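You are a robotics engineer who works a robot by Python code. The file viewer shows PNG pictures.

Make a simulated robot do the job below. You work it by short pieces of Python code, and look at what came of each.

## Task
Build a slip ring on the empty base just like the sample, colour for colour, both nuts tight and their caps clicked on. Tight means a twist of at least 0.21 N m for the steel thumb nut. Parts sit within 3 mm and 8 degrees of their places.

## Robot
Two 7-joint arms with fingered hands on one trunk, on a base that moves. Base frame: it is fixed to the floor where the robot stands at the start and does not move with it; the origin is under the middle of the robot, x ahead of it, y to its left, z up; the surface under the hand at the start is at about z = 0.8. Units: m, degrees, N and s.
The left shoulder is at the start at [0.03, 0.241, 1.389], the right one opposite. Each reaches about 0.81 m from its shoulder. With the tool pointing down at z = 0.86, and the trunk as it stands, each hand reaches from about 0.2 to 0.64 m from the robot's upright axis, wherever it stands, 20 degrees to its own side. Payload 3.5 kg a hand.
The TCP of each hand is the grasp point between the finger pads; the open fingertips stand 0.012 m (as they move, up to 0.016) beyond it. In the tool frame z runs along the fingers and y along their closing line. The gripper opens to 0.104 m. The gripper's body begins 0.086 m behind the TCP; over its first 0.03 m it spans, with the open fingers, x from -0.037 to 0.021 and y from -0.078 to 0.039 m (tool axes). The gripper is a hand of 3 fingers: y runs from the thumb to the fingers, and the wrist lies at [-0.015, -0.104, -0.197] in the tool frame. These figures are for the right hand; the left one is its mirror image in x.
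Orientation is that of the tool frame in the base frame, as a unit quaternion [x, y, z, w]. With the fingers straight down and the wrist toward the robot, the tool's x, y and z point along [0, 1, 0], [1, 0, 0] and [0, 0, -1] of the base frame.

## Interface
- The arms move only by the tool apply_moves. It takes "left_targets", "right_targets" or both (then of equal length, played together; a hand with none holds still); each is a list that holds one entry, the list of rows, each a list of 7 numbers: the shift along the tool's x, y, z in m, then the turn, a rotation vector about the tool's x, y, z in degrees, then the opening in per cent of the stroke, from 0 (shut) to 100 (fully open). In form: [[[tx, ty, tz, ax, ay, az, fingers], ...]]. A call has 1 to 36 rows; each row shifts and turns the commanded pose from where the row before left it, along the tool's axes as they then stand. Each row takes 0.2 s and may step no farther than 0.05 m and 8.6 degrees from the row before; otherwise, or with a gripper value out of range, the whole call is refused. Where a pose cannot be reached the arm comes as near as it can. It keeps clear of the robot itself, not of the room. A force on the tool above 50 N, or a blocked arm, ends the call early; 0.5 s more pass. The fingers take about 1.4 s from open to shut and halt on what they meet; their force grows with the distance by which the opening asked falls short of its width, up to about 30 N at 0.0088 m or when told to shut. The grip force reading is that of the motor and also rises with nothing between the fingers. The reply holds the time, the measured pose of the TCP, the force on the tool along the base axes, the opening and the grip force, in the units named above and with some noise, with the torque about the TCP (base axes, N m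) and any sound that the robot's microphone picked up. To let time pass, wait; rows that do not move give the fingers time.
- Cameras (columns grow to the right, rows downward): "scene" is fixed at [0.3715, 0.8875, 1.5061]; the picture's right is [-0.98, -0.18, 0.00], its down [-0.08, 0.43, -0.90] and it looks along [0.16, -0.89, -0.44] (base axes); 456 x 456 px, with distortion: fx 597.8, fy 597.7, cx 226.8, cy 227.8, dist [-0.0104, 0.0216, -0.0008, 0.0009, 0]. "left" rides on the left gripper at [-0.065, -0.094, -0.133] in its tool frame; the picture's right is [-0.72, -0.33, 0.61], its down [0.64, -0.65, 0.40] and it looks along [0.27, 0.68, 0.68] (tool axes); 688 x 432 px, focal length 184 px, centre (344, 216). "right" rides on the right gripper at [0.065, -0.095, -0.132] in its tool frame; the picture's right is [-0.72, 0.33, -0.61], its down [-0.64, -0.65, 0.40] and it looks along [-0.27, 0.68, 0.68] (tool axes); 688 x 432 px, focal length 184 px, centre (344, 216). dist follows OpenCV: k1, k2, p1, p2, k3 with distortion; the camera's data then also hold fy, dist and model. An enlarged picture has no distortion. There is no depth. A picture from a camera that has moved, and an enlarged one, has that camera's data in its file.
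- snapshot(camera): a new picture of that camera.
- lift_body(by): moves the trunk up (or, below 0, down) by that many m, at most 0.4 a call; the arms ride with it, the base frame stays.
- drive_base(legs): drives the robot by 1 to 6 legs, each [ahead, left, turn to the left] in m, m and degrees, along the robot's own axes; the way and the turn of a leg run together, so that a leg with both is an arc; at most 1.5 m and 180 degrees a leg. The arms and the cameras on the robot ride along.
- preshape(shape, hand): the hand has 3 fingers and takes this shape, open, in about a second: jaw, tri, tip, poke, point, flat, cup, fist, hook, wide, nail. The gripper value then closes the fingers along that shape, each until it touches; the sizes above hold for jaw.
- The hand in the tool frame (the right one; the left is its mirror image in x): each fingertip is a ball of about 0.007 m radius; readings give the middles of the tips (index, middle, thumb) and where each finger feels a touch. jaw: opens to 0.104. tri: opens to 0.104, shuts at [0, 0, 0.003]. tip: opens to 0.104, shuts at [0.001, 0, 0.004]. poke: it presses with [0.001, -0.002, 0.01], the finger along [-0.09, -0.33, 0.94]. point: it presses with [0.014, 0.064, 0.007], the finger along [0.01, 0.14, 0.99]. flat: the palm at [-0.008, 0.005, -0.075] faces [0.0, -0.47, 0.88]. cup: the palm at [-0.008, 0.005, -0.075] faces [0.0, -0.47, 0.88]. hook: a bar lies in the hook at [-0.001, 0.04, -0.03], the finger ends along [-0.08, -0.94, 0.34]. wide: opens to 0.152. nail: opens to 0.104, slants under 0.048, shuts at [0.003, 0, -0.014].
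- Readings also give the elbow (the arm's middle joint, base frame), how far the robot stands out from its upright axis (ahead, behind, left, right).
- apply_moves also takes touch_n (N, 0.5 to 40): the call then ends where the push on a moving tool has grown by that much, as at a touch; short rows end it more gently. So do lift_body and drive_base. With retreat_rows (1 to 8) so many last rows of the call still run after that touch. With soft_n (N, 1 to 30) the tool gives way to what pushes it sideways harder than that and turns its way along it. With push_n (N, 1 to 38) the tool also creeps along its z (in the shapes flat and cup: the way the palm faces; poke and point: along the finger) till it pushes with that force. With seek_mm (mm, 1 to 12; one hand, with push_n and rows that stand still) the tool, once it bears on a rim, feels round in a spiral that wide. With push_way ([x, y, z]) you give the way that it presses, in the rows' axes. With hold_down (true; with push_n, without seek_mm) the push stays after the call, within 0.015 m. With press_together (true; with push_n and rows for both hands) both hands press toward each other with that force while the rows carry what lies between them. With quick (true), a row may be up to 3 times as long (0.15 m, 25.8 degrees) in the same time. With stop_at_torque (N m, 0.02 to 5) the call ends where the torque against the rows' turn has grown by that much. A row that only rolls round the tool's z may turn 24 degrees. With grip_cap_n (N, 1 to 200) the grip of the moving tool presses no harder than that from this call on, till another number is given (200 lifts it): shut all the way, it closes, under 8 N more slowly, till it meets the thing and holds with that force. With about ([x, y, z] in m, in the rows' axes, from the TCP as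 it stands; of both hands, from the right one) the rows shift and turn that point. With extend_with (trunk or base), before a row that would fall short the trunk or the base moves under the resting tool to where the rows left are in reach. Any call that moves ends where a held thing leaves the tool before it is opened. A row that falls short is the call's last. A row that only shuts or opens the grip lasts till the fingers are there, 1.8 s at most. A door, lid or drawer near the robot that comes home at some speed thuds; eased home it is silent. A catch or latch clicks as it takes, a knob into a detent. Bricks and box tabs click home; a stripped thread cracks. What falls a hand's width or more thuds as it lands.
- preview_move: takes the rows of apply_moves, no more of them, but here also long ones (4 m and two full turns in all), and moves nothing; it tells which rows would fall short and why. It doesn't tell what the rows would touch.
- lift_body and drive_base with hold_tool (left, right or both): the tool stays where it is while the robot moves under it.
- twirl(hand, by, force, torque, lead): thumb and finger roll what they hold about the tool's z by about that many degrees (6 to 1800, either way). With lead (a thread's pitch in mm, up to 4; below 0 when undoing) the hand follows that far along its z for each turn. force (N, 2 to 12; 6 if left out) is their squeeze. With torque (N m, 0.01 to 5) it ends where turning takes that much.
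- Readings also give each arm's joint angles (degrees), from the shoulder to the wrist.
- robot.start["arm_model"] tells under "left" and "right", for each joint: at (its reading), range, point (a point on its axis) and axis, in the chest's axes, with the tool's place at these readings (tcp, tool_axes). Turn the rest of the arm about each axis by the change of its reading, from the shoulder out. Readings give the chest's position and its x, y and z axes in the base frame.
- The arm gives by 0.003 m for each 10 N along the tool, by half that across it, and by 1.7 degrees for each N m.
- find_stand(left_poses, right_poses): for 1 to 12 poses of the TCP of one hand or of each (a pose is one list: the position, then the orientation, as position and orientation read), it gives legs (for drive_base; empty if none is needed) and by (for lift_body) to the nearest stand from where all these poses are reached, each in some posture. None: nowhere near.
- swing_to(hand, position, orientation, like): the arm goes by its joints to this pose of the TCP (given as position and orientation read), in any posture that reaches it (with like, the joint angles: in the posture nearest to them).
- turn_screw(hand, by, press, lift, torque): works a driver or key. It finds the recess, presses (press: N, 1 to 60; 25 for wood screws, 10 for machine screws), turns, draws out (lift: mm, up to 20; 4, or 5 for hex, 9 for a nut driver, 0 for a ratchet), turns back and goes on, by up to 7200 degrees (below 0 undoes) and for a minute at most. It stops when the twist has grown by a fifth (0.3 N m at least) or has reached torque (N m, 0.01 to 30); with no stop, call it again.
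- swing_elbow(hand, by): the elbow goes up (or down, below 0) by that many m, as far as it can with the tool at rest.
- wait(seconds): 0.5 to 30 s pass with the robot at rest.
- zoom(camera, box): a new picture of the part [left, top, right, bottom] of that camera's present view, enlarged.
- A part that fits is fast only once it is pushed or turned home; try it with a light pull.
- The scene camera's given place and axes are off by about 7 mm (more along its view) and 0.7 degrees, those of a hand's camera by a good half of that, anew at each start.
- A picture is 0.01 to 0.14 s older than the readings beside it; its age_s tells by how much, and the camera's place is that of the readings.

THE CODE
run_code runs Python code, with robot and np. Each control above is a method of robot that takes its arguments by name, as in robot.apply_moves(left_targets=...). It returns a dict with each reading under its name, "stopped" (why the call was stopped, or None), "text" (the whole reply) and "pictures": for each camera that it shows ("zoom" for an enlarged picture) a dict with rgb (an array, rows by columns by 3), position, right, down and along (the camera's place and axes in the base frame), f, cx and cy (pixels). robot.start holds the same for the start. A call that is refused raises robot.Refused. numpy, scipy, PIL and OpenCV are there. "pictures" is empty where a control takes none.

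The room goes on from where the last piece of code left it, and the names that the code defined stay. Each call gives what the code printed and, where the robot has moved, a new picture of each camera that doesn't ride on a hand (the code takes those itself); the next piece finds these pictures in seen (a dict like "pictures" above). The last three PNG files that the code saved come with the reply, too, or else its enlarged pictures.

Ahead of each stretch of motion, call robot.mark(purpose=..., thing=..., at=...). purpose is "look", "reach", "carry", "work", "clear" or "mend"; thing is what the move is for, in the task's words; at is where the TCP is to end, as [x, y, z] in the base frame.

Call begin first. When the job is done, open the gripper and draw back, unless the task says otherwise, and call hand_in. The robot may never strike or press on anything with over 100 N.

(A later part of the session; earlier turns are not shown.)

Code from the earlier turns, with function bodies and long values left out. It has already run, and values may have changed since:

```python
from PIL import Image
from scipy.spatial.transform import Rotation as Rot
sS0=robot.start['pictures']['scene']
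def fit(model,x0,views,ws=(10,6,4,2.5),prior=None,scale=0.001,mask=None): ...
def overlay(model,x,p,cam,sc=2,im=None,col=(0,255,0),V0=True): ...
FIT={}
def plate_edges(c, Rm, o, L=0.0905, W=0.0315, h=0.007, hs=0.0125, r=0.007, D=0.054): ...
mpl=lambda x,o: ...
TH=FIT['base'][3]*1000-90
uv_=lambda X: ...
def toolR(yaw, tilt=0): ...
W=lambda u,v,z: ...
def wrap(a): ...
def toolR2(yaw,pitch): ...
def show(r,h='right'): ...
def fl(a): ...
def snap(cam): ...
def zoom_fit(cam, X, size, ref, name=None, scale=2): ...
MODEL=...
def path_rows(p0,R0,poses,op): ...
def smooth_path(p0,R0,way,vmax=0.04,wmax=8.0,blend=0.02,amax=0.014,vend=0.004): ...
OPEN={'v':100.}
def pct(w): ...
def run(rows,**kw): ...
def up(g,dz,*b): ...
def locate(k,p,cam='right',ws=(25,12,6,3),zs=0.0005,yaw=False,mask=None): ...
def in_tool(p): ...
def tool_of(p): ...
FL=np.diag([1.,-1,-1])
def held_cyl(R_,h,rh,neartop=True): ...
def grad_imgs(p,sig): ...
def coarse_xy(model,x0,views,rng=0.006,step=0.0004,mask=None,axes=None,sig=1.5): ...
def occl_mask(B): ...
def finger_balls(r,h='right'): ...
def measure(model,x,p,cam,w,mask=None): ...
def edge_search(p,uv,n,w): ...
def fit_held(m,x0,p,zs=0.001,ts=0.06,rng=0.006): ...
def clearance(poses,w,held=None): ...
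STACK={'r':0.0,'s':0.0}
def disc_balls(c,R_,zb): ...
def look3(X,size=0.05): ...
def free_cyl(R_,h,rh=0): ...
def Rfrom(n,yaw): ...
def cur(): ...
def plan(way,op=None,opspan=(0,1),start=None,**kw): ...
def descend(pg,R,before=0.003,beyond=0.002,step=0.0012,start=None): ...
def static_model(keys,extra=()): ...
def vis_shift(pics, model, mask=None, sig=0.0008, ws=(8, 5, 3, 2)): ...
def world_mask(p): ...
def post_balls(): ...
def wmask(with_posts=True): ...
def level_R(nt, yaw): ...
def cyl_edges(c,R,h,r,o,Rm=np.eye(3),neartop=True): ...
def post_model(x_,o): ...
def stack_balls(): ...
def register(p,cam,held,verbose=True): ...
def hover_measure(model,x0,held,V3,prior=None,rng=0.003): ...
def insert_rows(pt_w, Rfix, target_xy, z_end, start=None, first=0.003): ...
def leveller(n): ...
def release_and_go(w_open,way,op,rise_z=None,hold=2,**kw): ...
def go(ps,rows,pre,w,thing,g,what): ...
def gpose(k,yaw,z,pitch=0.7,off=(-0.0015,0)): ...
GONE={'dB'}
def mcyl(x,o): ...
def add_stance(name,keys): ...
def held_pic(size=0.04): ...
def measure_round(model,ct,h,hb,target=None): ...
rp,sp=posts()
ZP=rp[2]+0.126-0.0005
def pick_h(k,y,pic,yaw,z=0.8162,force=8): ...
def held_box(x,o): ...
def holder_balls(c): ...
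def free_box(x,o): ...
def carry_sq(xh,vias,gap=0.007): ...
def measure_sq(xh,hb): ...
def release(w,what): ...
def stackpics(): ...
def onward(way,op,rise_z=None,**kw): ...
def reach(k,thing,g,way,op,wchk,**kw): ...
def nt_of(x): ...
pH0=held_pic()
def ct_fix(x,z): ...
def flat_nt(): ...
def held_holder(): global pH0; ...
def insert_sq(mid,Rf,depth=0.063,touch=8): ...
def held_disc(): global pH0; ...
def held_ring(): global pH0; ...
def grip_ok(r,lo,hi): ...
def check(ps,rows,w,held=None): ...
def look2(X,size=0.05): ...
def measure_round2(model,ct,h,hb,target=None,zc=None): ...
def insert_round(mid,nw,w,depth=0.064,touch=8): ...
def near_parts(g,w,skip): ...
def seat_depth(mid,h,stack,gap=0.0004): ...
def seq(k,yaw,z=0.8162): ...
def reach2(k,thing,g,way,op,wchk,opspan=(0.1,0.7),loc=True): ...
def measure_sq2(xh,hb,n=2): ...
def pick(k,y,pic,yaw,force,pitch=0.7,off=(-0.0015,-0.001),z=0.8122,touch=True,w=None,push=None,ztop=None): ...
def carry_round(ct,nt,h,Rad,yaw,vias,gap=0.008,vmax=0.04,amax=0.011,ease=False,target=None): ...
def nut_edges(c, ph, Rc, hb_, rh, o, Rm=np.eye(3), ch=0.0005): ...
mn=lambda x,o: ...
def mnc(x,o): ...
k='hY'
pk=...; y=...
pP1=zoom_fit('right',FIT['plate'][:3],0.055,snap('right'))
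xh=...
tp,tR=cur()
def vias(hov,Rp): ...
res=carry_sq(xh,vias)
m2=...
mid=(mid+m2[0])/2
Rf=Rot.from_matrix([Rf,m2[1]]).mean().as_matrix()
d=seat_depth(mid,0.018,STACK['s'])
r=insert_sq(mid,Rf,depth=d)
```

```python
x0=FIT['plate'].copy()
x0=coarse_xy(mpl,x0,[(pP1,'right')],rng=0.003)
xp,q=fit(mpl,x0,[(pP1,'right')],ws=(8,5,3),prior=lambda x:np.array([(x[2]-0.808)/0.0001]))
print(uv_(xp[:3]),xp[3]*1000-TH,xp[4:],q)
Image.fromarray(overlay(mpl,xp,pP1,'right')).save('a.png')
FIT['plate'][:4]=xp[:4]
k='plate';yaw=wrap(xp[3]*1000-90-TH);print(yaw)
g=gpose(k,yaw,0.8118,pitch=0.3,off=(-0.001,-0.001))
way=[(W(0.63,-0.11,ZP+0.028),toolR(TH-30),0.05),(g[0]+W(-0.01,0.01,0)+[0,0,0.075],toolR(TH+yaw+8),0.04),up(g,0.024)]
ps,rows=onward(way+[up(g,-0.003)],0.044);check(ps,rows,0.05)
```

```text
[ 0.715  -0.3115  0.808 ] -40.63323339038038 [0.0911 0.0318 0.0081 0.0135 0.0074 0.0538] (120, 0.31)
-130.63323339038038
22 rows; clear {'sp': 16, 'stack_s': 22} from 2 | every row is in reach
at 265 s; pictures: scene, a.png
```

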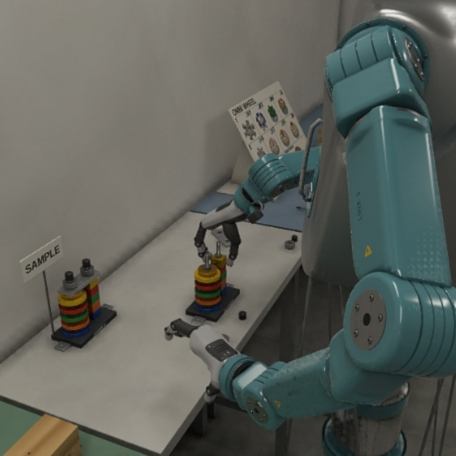

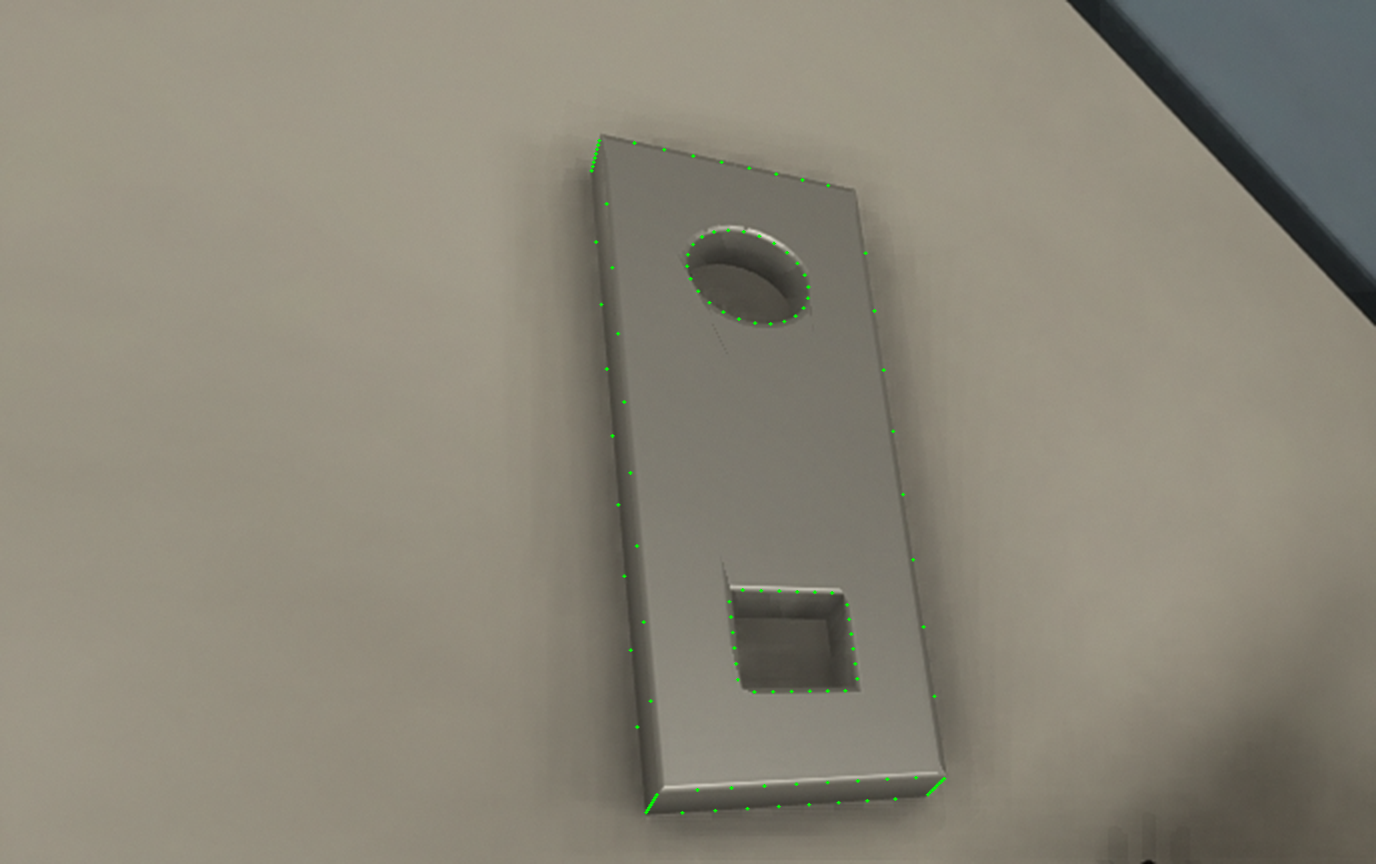

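```python
PL=np.array([0.0917,0.0318,0.008,0.0134,0.0074,0.054]);FIT['plate'][4:]=PL
res=reach(k,'bridge plate',g,way,0.044,0.05)
if res: y,pk=res;print(uv_(y[:3]),wrap(y[3]*1000-90-TH))
```

```text
21 rows; clear {'sp': 16, 'stack_s': 23} from 2 | every row is in reach
t 269.8 stop: None | uvz [ 0.7151 -0.3112  0.8384] yaw -131.03 lean [-0.64 -0.2 ] F [-0.1, 0.6, 0.3] T [0.0, -0.03, -0.01] open 0.0439 grip 0.0
   tips [[0.0063, 0.0292, 0.004], [-0.0113, 0.0289, 0.0039], [-0.0001, -0.0301, 0.0032]] q [38.8, 0.6, 5.1, 37.8, -29.5, -101.0, 133.7] chest [0.258, -0.075, 1.3619]
    {"right joints allow a turn about the tool's z of": [10.0, -160.0]}
plate moved by [-0.9  0.3 -1.2] yaw -0.59 (66, 0.41)
[ 0.7141 -0.3112  0.8068] -131.2203017431513
at 270 s; pictures: scene, a.png
```

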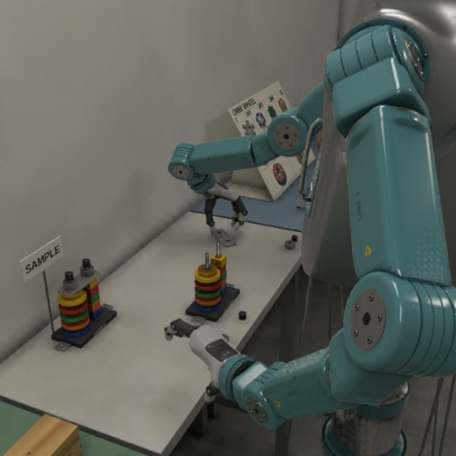

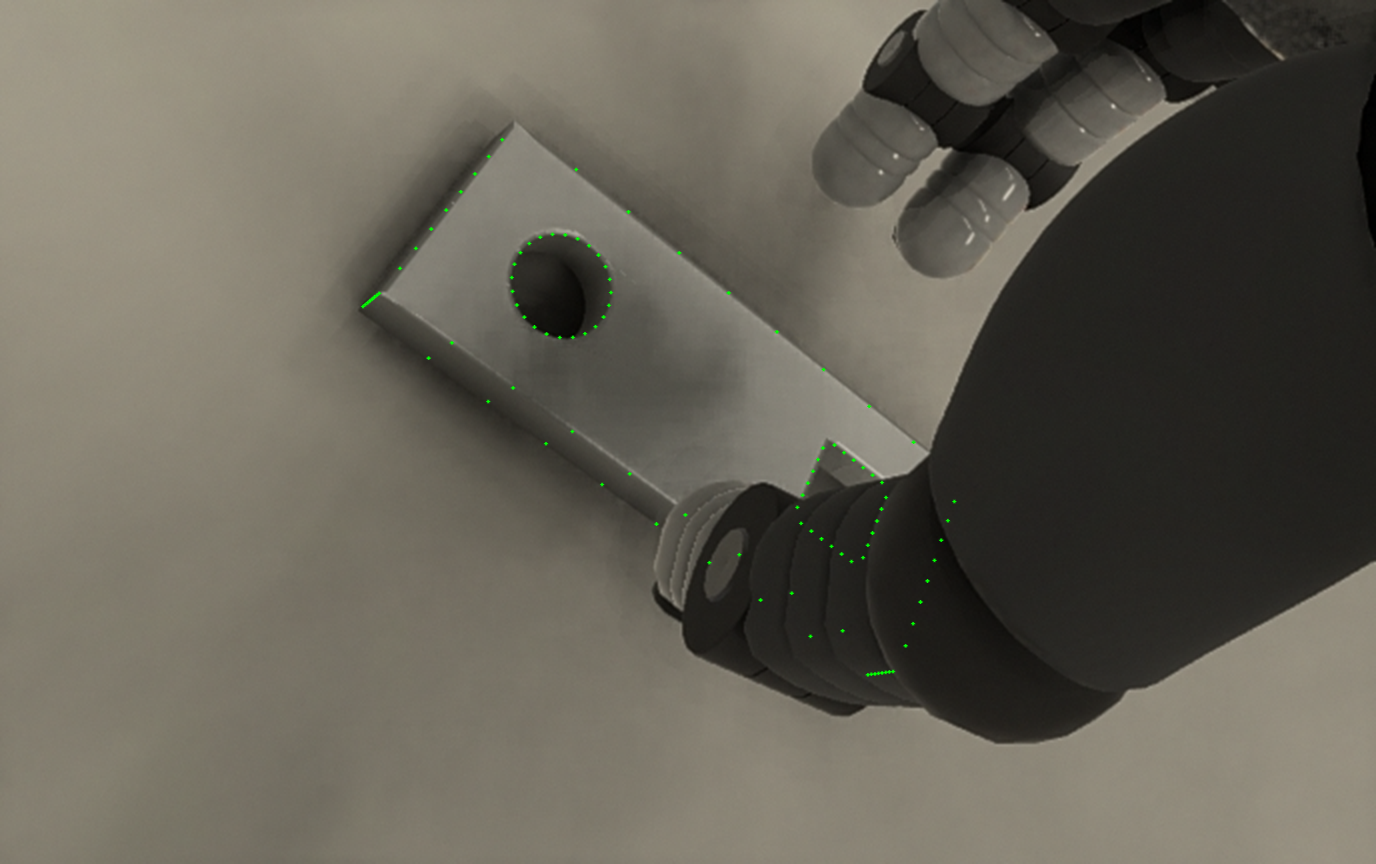

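```python
def held_plate_m(x,o):
    return plate_edges(x[:3],Rot.from_rotvec(x[3:6]).as_matrix()@FL,o,*PL)
def held_plate():
    global pH0
    pH0=held_pic(0.055);xh=fit_held(held_plate_m,[-0.001,-0.0015,0.004,0,0,0],pH0,zs=0.0004,ts=0.02,rng=0.004)
    Image.fromarray(overlay(held_plate_m,xh,in_tool(pH0),'right')).save('a.png');return xh
r=pick(k,y,pk,wrap(y[3]*1000-90-TH),4.5,pitch=0.3,off=(-0.001,-0.0015),push=2.5,ztop=0.808)
if r is not None: xh=held_plate()
```

```text
9 rows; clear {} from 0 | every row is in reach
t 271.7 stop: stopped in row 6 (right hand): the force on the tool changed by as much as was asked; the commanded pose now lies on the row's line, as far along as the tool got | uvz [ 0.7156 -0.3137  0.8121] yaw -131.04 lean [ 0.01 -0.47] F [0.9, 0.2, 0.8] T [0.01, -0.02, 0.02] open 0.0448 grip 0.0
   tips [[0.0063, 0.0292, 0.004], [-0.0113, 0.0289, 0.0039], [-0.0001, -0.0301, 0.0032]] q [44.2, 1.4, 5.3, 22.0, -29.4, -91.1, 138.8] chest [0.2578, -0.0747, 1.3619]
    {'right_touch': [None, None, [0.004, -0.0327, 0.0127]], "right joints allow a turn about the tool's z of": [0.0, -160.0], 'stopped in row 6 (right hand)': "the force on the tool changed by as much as was asked; the commanded pose now lies on the row's line, as far along as the tool got"}
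t 273.3 stop: None | uvz [ 0.716  -0.3135  0.8125] yaw -130.93 lean [-0.02 -0.58] F [0.6, 0.0, 4.9] T [0.03, -0.02, 0.0] open 0.0271 grip 4.7
   tips [[0.0063, 0.0195, 0.0038], [-0.0109, 0.0198, 0.0041], [0.0001, -0.0228, 0.0028]] q [45.1, 1.4, 5.3, 20.3, -29.5, -90.5, 139.3] chest [0.2576, -0.0746, 1.362]
    {'left_mean force': [0.16, -0.02, 0.05], 'right_mean force': [-0.17, 0.15, 2.22], 'right_touch': [[0.0071, 0.0168, 0.0057], [-0.0101, 0.0144, 0.0041], [0.0006, -0.02, 0.0071]], "right joints allow a turn about the tool's z of": [0.0, -160.0]}
in hand [-3.03 -0.69  5.43] [-0.16 -1.    1.62] (53, 0.41)
at 273 s; pictures: scene, a.png
```

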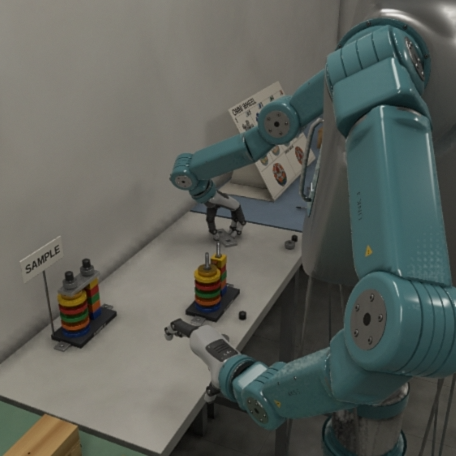

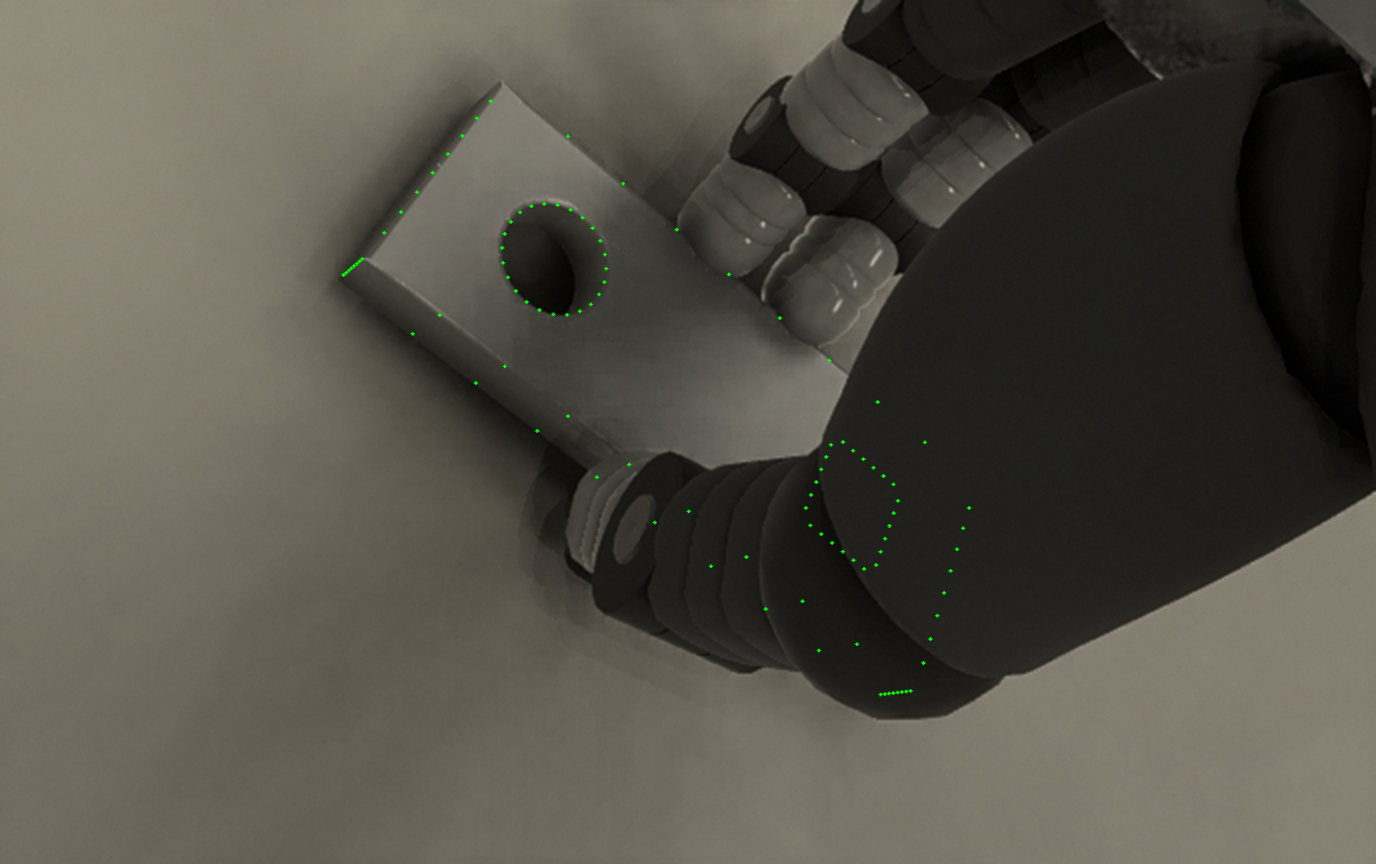

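```python
GONE.add('plate')
cm=(rp+sp)/2
robot.mark(purpose='carry',thing='bridge plate',at=fl(np.r_[cm[:2],0.914]))
tp,tR=cur();ps=[(tp+[0,0,d],tR) for d in(0.0005,0.001,0.002,0.004,0.007,0.010,0.012)]
r=run(path_rows(tp,tR,ps,0));xh2=held_plate()
pq=zoom_fit('scene',FIT['plate'][:3]+[0,0,0.01],0.05,sS0,'b.png')
```

```text
t 275.2 stop: stopped in row 7 (right hand): the held thing left the tool; the commanded pose is now the measured one | uvz [ 0.7147 -0.3141  0.8202] yaw -130.93 lean [ 0.03 -0.36] F [0.1, -0.4, 0.2] T [0.0, 0.0, -0.01] open 0.0189 grip 4.9
   tips [[0.0061, 0.0123, 0.0032], [-0.0111, 0.0132, 0.0024], [0.001, -0.0128, 0.0014]] q [40.9, 1.0, 5.2, 30.0, -29.5, -95.3, 136.5] chest [0.2581, -0.0749, 1.3619]
    {"right joints allow a turn about the tool's z of": [0.0, -160.0], 'stopped in row 7 (right hand)': 'the held thing left the tool; the commanded pose is now the measured one'}
in hand [-1.25 -1.03  3.85] [-0.69  2.52 -1.56] (37, 0.47)
at 276 s; pictures: scene, a.png, b.png
```

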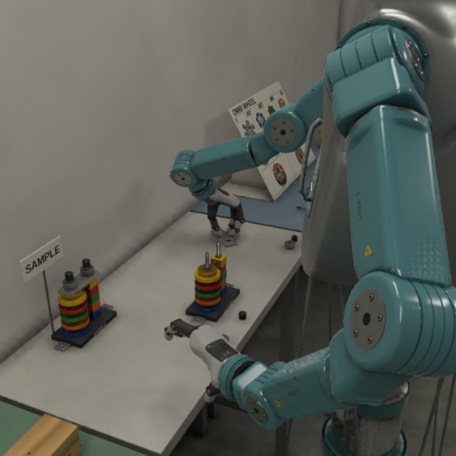

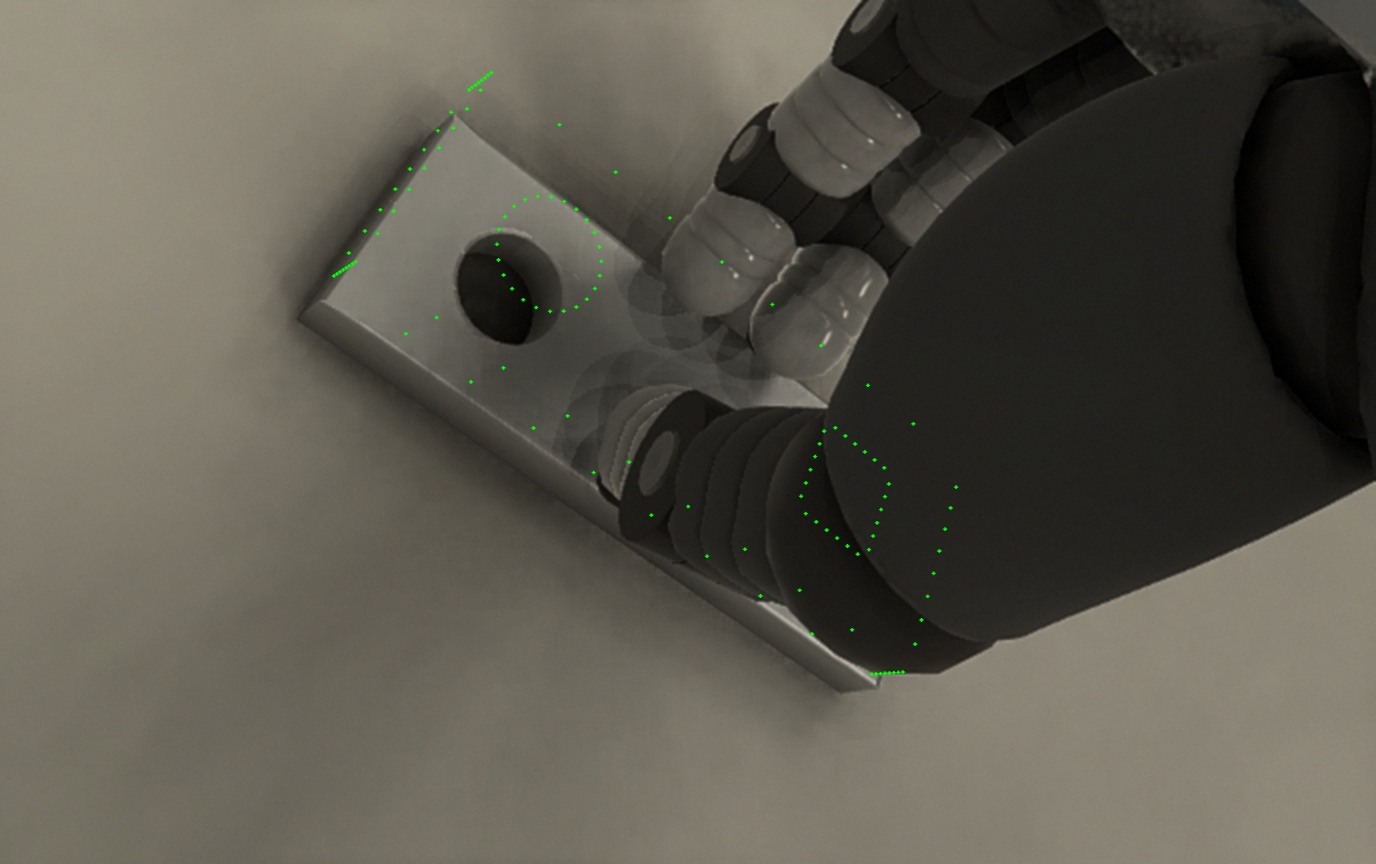

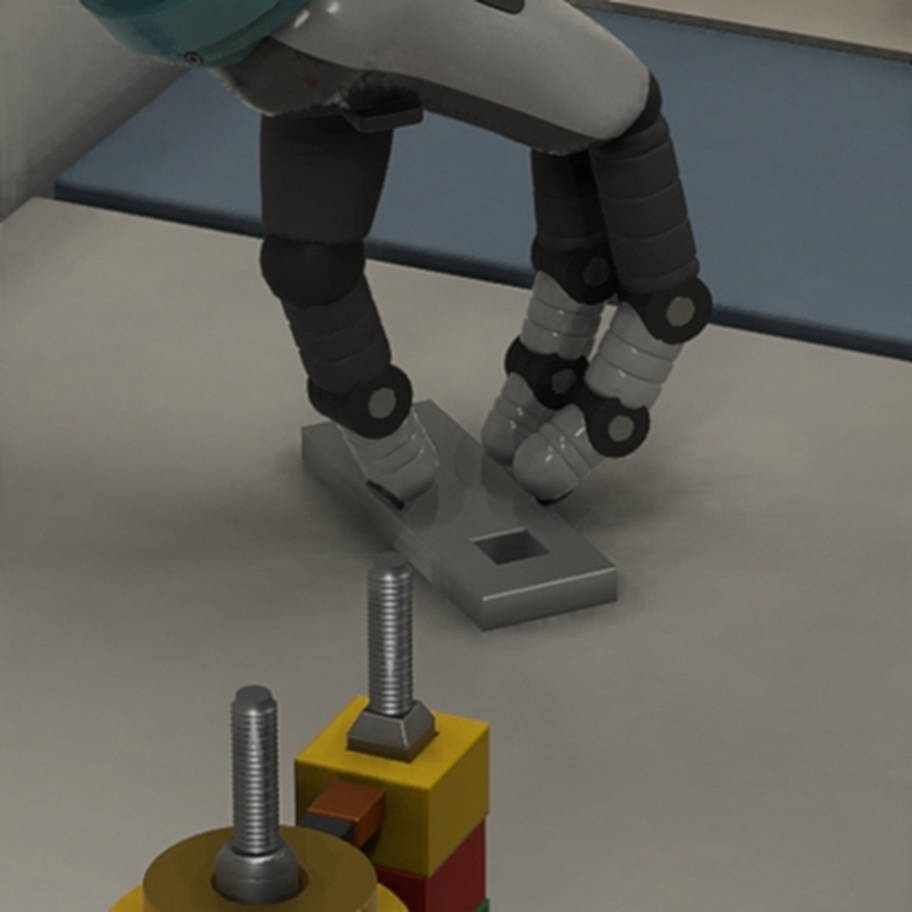

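```python
GONE.discard('plate')
robot.mark(purpose='mend',thing='bridge plate',at=fl(cur()[0]+[0,0,0.012]))
r=run([[0,0,-0.006,0,0,0,pct(0.024)],[0,0,-0.006,0,0,0,pct(0.034)]])
r=show(robot.preshape(shape='nail',hand='right'));OPEN['v']=100
print(r['text'])
ref=snap('right');pk=zoom_fit('right',FIT['plate'][:3],0.06,ref)
y=locate('plate',pk,ws=(16,10,6,3),mask=world_mask(pk),yaw=True);Image.fromarray(overlay(MODEL['plate'],y,pk,'right')).save('a.png')
pq=zoom_fit('scene',FIT['plate'][:3]+[0,0,0.02],0.07,sS0,'b.png')
```

```text
t 276.5 stop: None | uvz [ 0.7139 -0.3136  0.8311] yaw -130.93 lean [ 0.03 -0.36] F [-0.3, -0.1, -0.1] T [0.01, -0.03, 0.02] open 0.0318 grip 0.0
   tips [[0.0058, 0.0236, 0.0038], [-0.011, 0.0237, 0.0037], [-0.0004, -0.0247, 0.0035]] q [38.2, 0.8, 5.1, 37.6, -29.7, -99.6, 134.2] chest [0.2581, -0.0749, 1.3619]
    {"right joints allow a turn about the tool's z of": [10.0, -160.0]}
t 277.4 stop: None | uvz [ 0.7139 -0.3136  0.8311] yaw -131.04 lean [ 0.03 -0.36] F [0.6, 0.3, 0.3] T [-0.01, -0.04, -0.01] open 0.0944 grip 0.1
   tips [[0.0012, 0.0555, 0.003], [-0.0092, -0.0031, -0.0424], [-0.0001, -0.0597, 0.0021]] q [38.3, 0.8, 5.1, 37.5, -29.7, -99.5, 134.3] chest [0.258, -0.0749, 1.3619]
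time_s: 277.4
left_position: [0.5564, 0.129, 0.8804]
left_orientation: [0.853, 0.395, 0.143, 0.31]
left_contact_force: [0.2, -0.3, 0.0]
left_ft_torque: [0.0, -0.02, 0.03]
left_opening: 0.1039
left_gripper_force: 0.1
left_shape: jaw
left_fingertips: [[-0.0057, 0.0586, 0.0034], [0.0105, 0.0592, 0.0042], [-0.0003, -0.059, 0.0022]]
left_joint angles: [-27.5, 52.5, -32.8, 98.4, 39.6, 32.2, -9.8]
left_elbow: [0.2772, 0.3987, 1.1769]
right_position: [0.6105, -0.4851, 0.8311]
right_orientation: [0.884, -0.468, 0.001, 0.003]
right_contact_force: [0.6, 0.3, 0.3]
right_ft_torque: [-0.01, -0.04, -0.01]
right_opening: 0.0944
right_gripper_force: 0.1
right_shape: nail
right_fingertips: [[0.0012, 0.0555, 0.003], [-0.0092, -0.0031, -0.0424], [-0.0001, -0.0597, 0.0021]]
right_joint angles: [38.3, 0.8, 5.1, 37.5, -29.7, -99.5, 134.3]
right_elbow: [0.4342, -0.3572, 1.1319]
trunk travel left (down, up): [-0.455, 0.299]
robot x, y, heading: [0.2439, -0.075, -9.2]
stands out: [0.571, 0.24, 0.547, 0.398]
chest position: [0.258, -0.0749, 1.3619]
chest axes: [[0.9862, -0.1615, -0.0369], [0.1616, 0.9869, 0.0], [0.0364, -0.006, 0.9993]]
plate moved by [-1.6  -0.35 -0.09] yaw 1.3 (76, 0.44)
at 278 s; pictures: scene, a.png, b.png
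```

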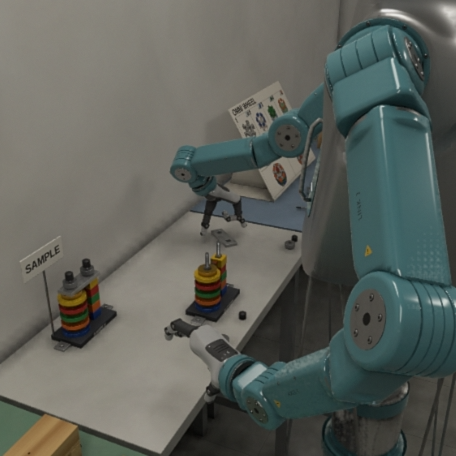

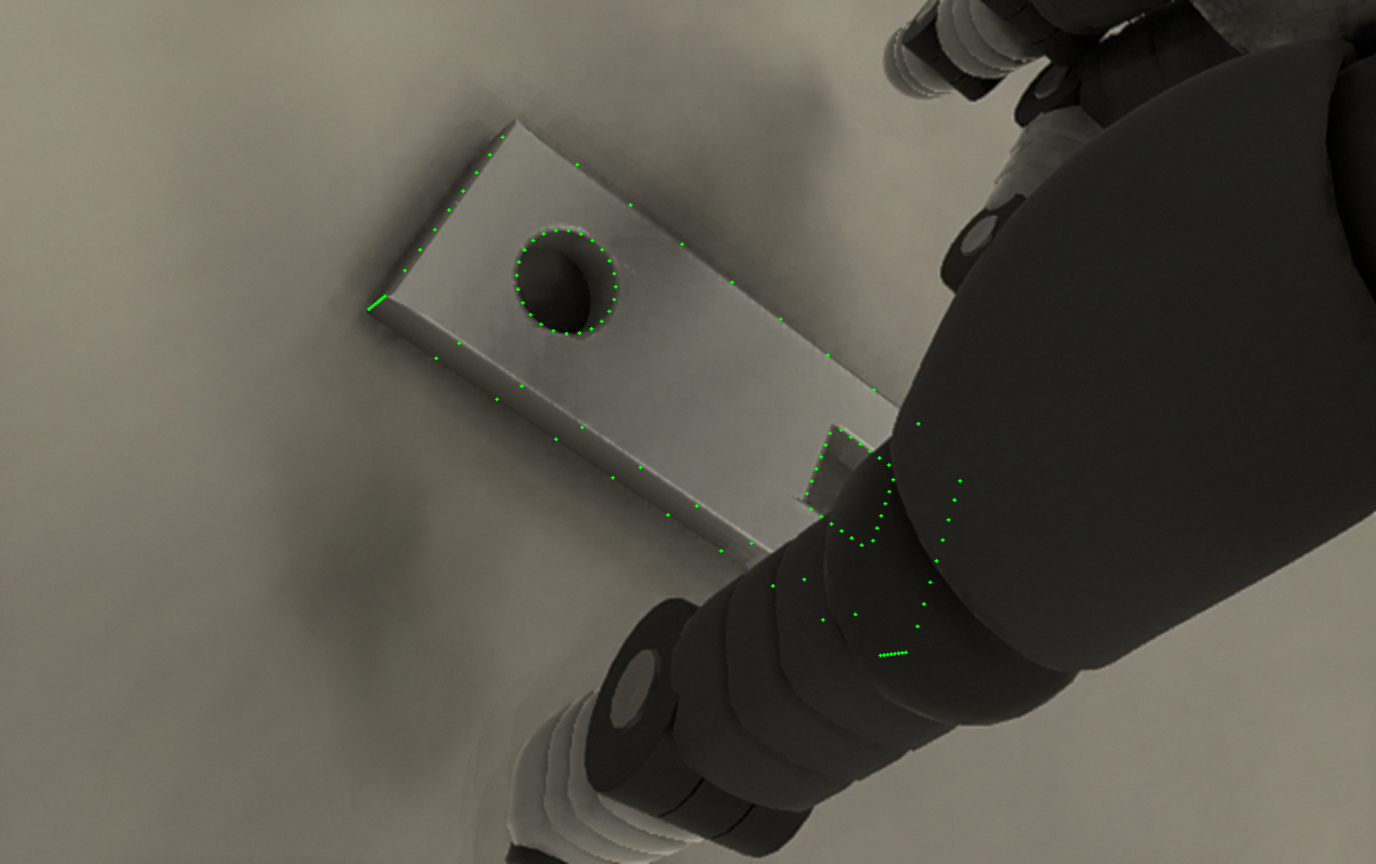

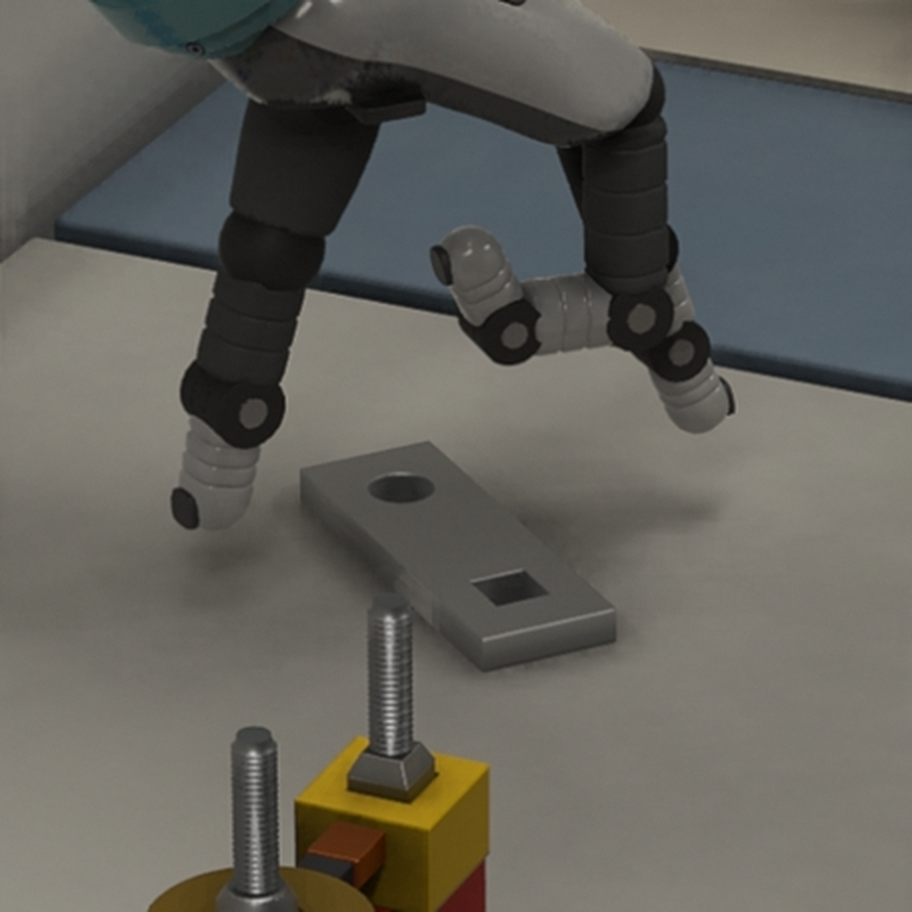

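```python
yaw=wrap(y[3]*1000-90-TH);R=toolR2(TH+yaw,0);st=tool_of(pk)
p=y[:3].copy();p[2]=st[0][2]-0.005;p=p-R@np.array([0.001,-0.001,0])
ps=smooth_path(st[0],st[1],[(p,R)],vmax=0.002,amax=0.002,vend=0.001);n=len(ps)
rows=path_rows(st[0],st[1],ps,np.linspace(100,pct(0.042),n+1)[1:]);print(n)
robot.mark(purpose='reach',thing='bridge plate',at=fl(np.r_[p[:2],0.805]))
r=run(rows)
ref=snap('right');pk=zoom_fit('right',FIT['plate'][:3],0.06,ref)
y=locate('plate',pk,ws=(16,10,6,3),mask=world_mask(pk),yaw=True);Image.fromarray(overlay(MODEL['plate'],y,pk,'right')).save('a.png')
pq=zoom_fit('scene',FIT['plate'][:3]+[0,0,0.02],0.04,sS0,'b.png')
tp,tR=tool_of(pk);print(tR.T@(y[:3]-tp))
```

```text
4
t 279.6 stop: None | uvz [ 0.7134 -0.3114  0.8273] yaw -129.24 lean [ 0.34 -0.07] F [0.2, 0.8, -0.5] T [0.02, 0.01, 0.0] open 0.0504 grip 1.4
   tips [[0.0007, 0.0311, -0.0109], [-0.0084, -0.0035, -0.0473], [0.0013, -0.031, -0.0125]] q [37.7, 0.6, 4.8, 37.7, -29.6, -98.3, 133.5] chest [0.258, -0.0749, 1.3619]
    {"right joints allow a turn about the tool's z of": [10.0, -160.0]}
plate moved by [-0.48 -0.32 -1.72] yaw 1.08 (62, 0.3)
[-0.     -0.0004  0.0199]
at 280 s; pictures: scene, a.png, b.png
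```

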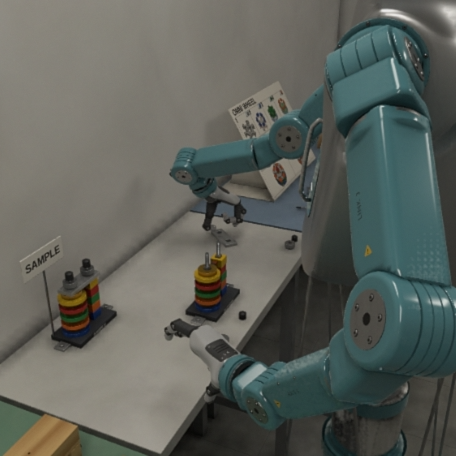

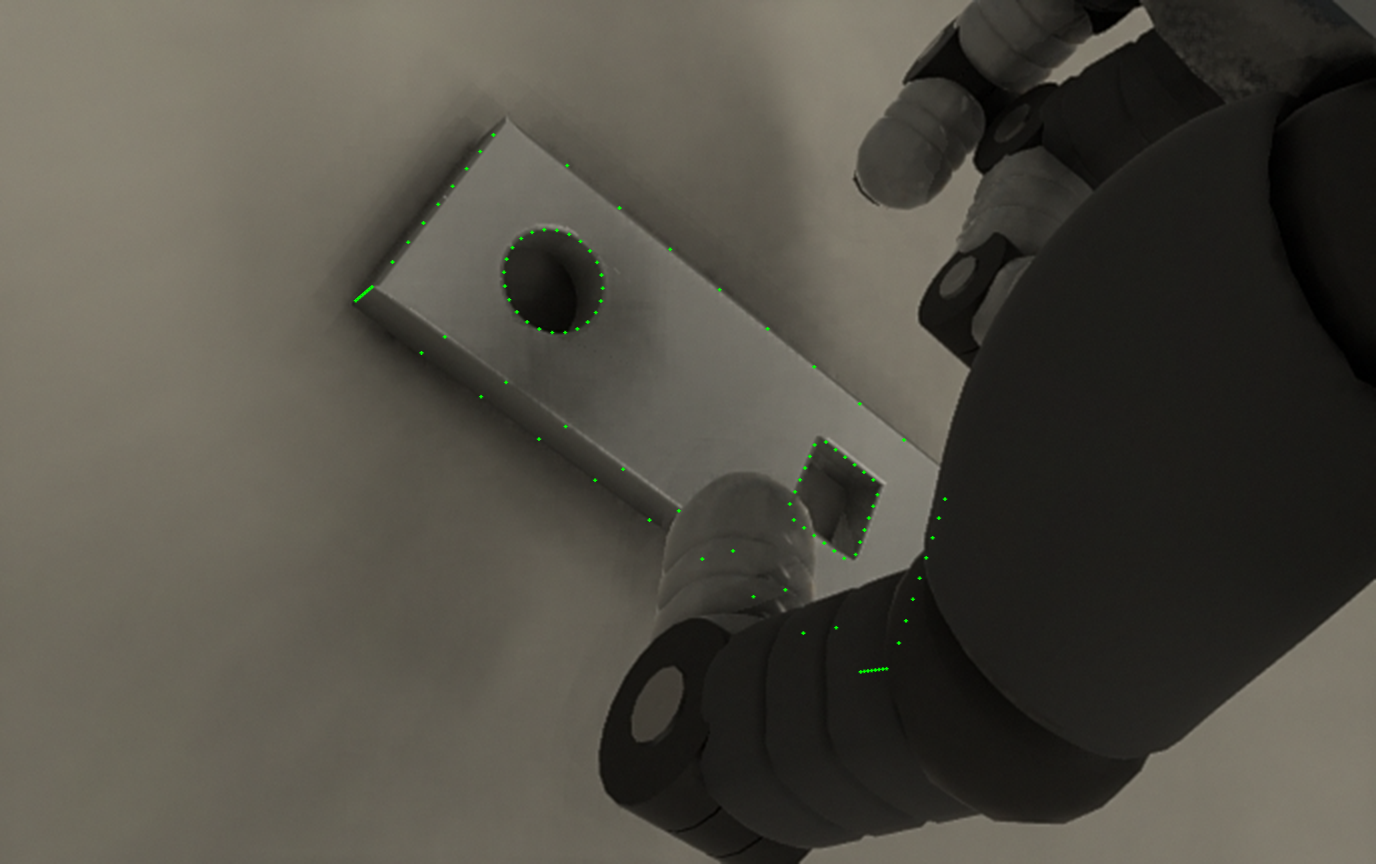

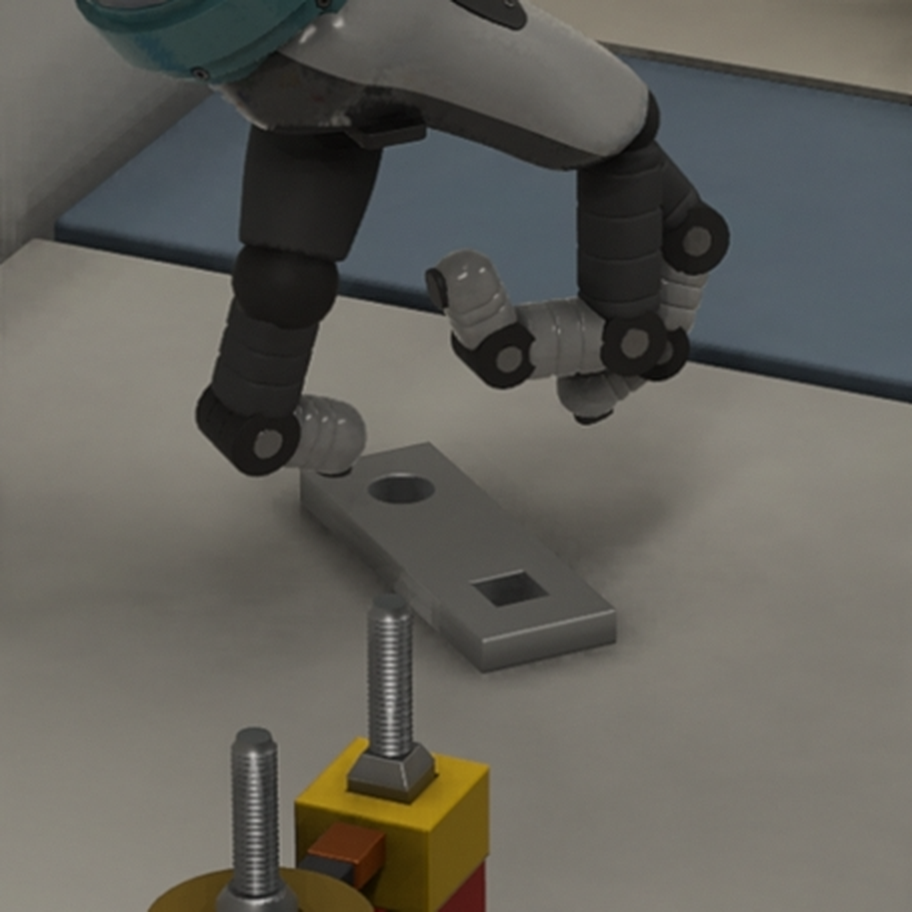

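```python
r=show(robot.lift_body(by=-0.024,hold_tool='left',touch_n=3))
ref=snap('right');pk=zoom_fit('right',FIT['plate'][:3],0.06,ref)
y=locate('plate',pk,ws=(16,10,6,3),mask=world_mask(pk),yaw=True,zs=0.003);Image.fromarray(overlay(MODEL['plate'],y,pk,'right')).save('a.png')
pq=zoom_fit('scene',FIT['plate'][:3]+[0,0,0.01],0.04,sS0,'b.png')
tp,tR=tool_of(pk);print(tR.T@(y[:3]-tp))
```

```text
t 281.9 stop: None | uvz [ 0.7144 -0.3106  0.8034] yaw -129.4 lean [ 0.22 -0.05] F [0.4, 0.2, -0.4] T [-0.02, 0.0, 0.0] open 0.0427 grip 0.0
   tips [[0.0012, 0.0283, -0.0144], [-0.0088, -0.0041, -0.0477], [0.001, -0.0287, -0.0144]] q [37.4, -1.4, 10.3, 39.4, -35.3, -97.8, 131.4] chest [0.2609, -0.0756, 1.3381]
plate moved by [ 0.27 -0.76 -0.32] yaw 1.1 (58, 0.34)
[ 0.0005 -0.0007 -0.0046]
at 282 s; pictures: scene, a.png, b.png
```

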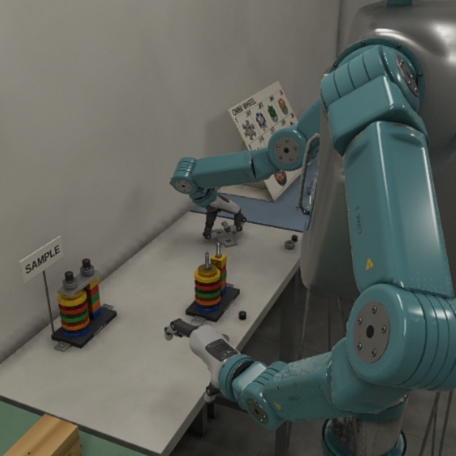

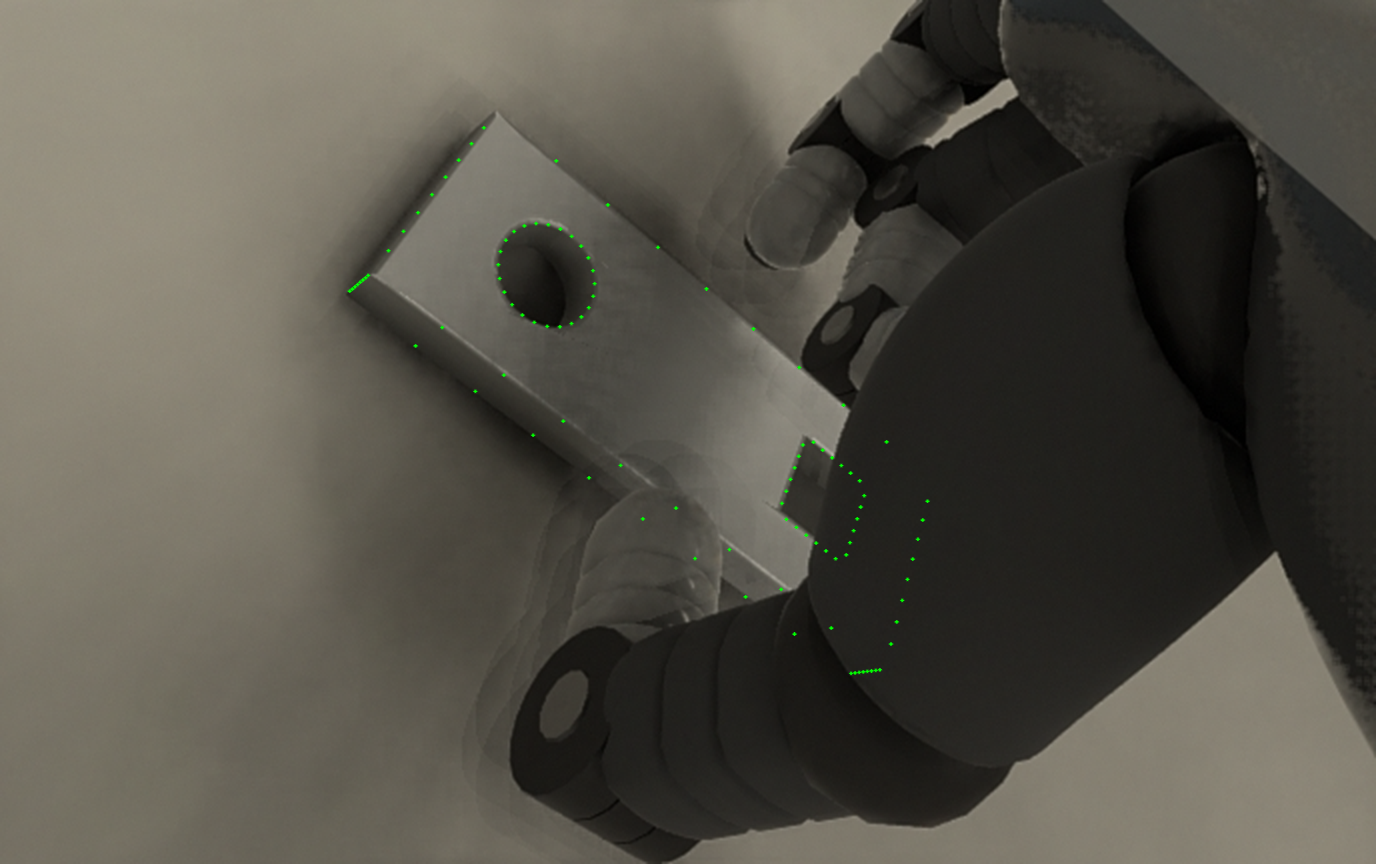

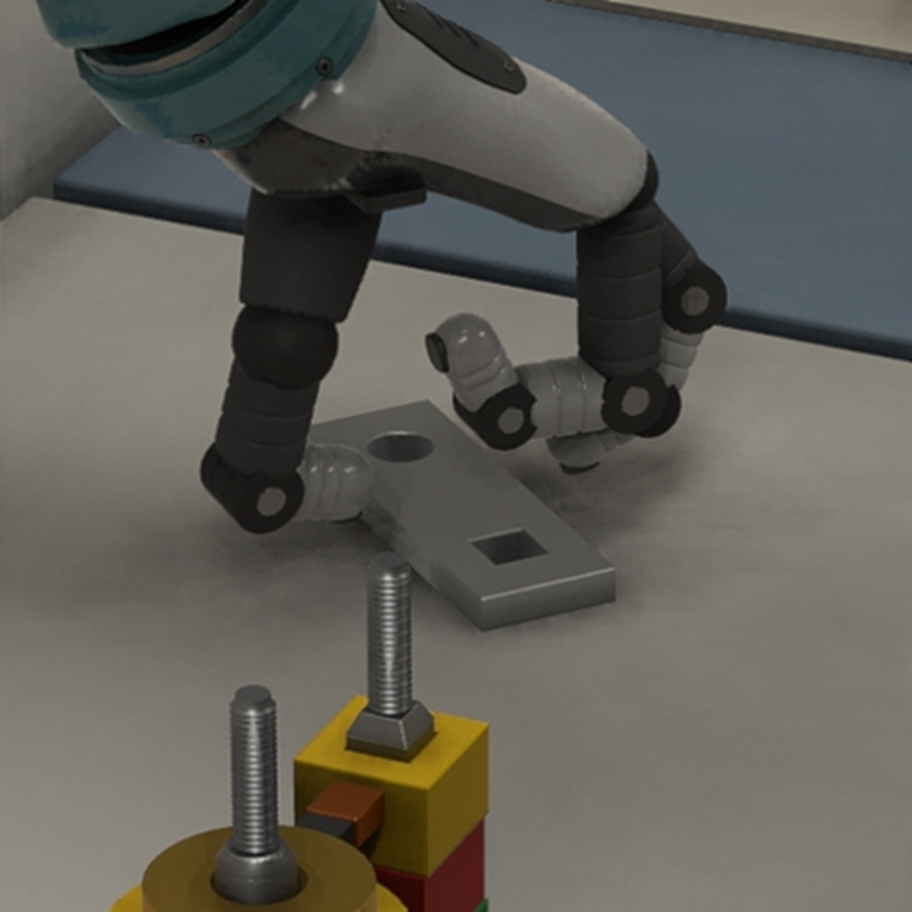

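```python
o=OPEN['v']
rows=[[-0.0002,0,0.004,0,0,0,o],[-0.0002,0,0.003,0,0,0,o]]+[[0,0,0.0012,0,0,0,o]]*6
print(robot.preview_move(right_targets=[rows])['text'].split('\n')[0])
r=run(rows,touch_n=2.5)
if r['stopped']:
    r=run([[0,0,0,0,0,0,0]]*4,grip_cap_n=5,push_n=3)
    pk=zoom_fit('right',FIT['plate'][:3],0.06,snap('right'),'a.png')
    pq=zoom_fit('scene',FIT['plate'][:3]+[0,0,0.01],0.04,sS0,'b.png')
```

```text
every row is in reach
t 283.8 stop: stopped in row 7 (right hand): the force on the tool changed by as much as was asked; the commanded pose now lies on the row's line, as far along as the tool got | uvz [ 0.7145 -0.3107  0.7936] yaw -129.24 lean [ 0.34 -0.07] F [0.1, -0.7, 1.7] T [-0.01, 0.02, 0.02] open 0.0429 grip 0.0
   tips [[0.0012, 0.0283, -0.0144], [-0.0088, -0.0041, -0.0477], [0.001, -0.0287, -0.0144]] q [39.1, -1.0, 10.4, 34.3, -35.2, -95.0, 133.3] chest [0.2609, -0.0756, 1.3381]
    {'right_touch': [[0.005, 0.0249, -0.0055], None, None], "right joints allow a turn about the tool's z of": [10.0, -160.0], 'stopped in row 7 (right hand)': "the force on the tool changed by as much as was asked; the commanded pose now lies on the row's line, as far along as the tool got"}
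t 285.9 stop: None | uvz [ 0.7145 -0.3104  0.7931] yaw -129.24 lean [ 0.34 -0.07] F [0.2, 1.5, 3.7] T [0.0, 0.02, -0.01] open 0.0279 grip 6.0
   tips [[0.0027, 0.0205, -0.0138], [-0.0088, -0.0029, -0.0567], [0.0028, -0.0228, -0.015]] q [39.1, -1.0, 10.4, 34.1, -35.2, -94.8, 133.4] chest [0.2608, -0.0754, 1.3381]
    {'left_mean force': [0.0, 0.12, 0.42], 'right_mean force': [0.17, 0.64, 2.95], 'right_touch': [[0.0016, 0.0148, -0.0108], None, [0.0011, -0.0175, -0.0134]], "right joints allow a turn about the tool's z of": [10.0, -160.0]}
at 286 s; pictures: scene, a.png, b.png
```

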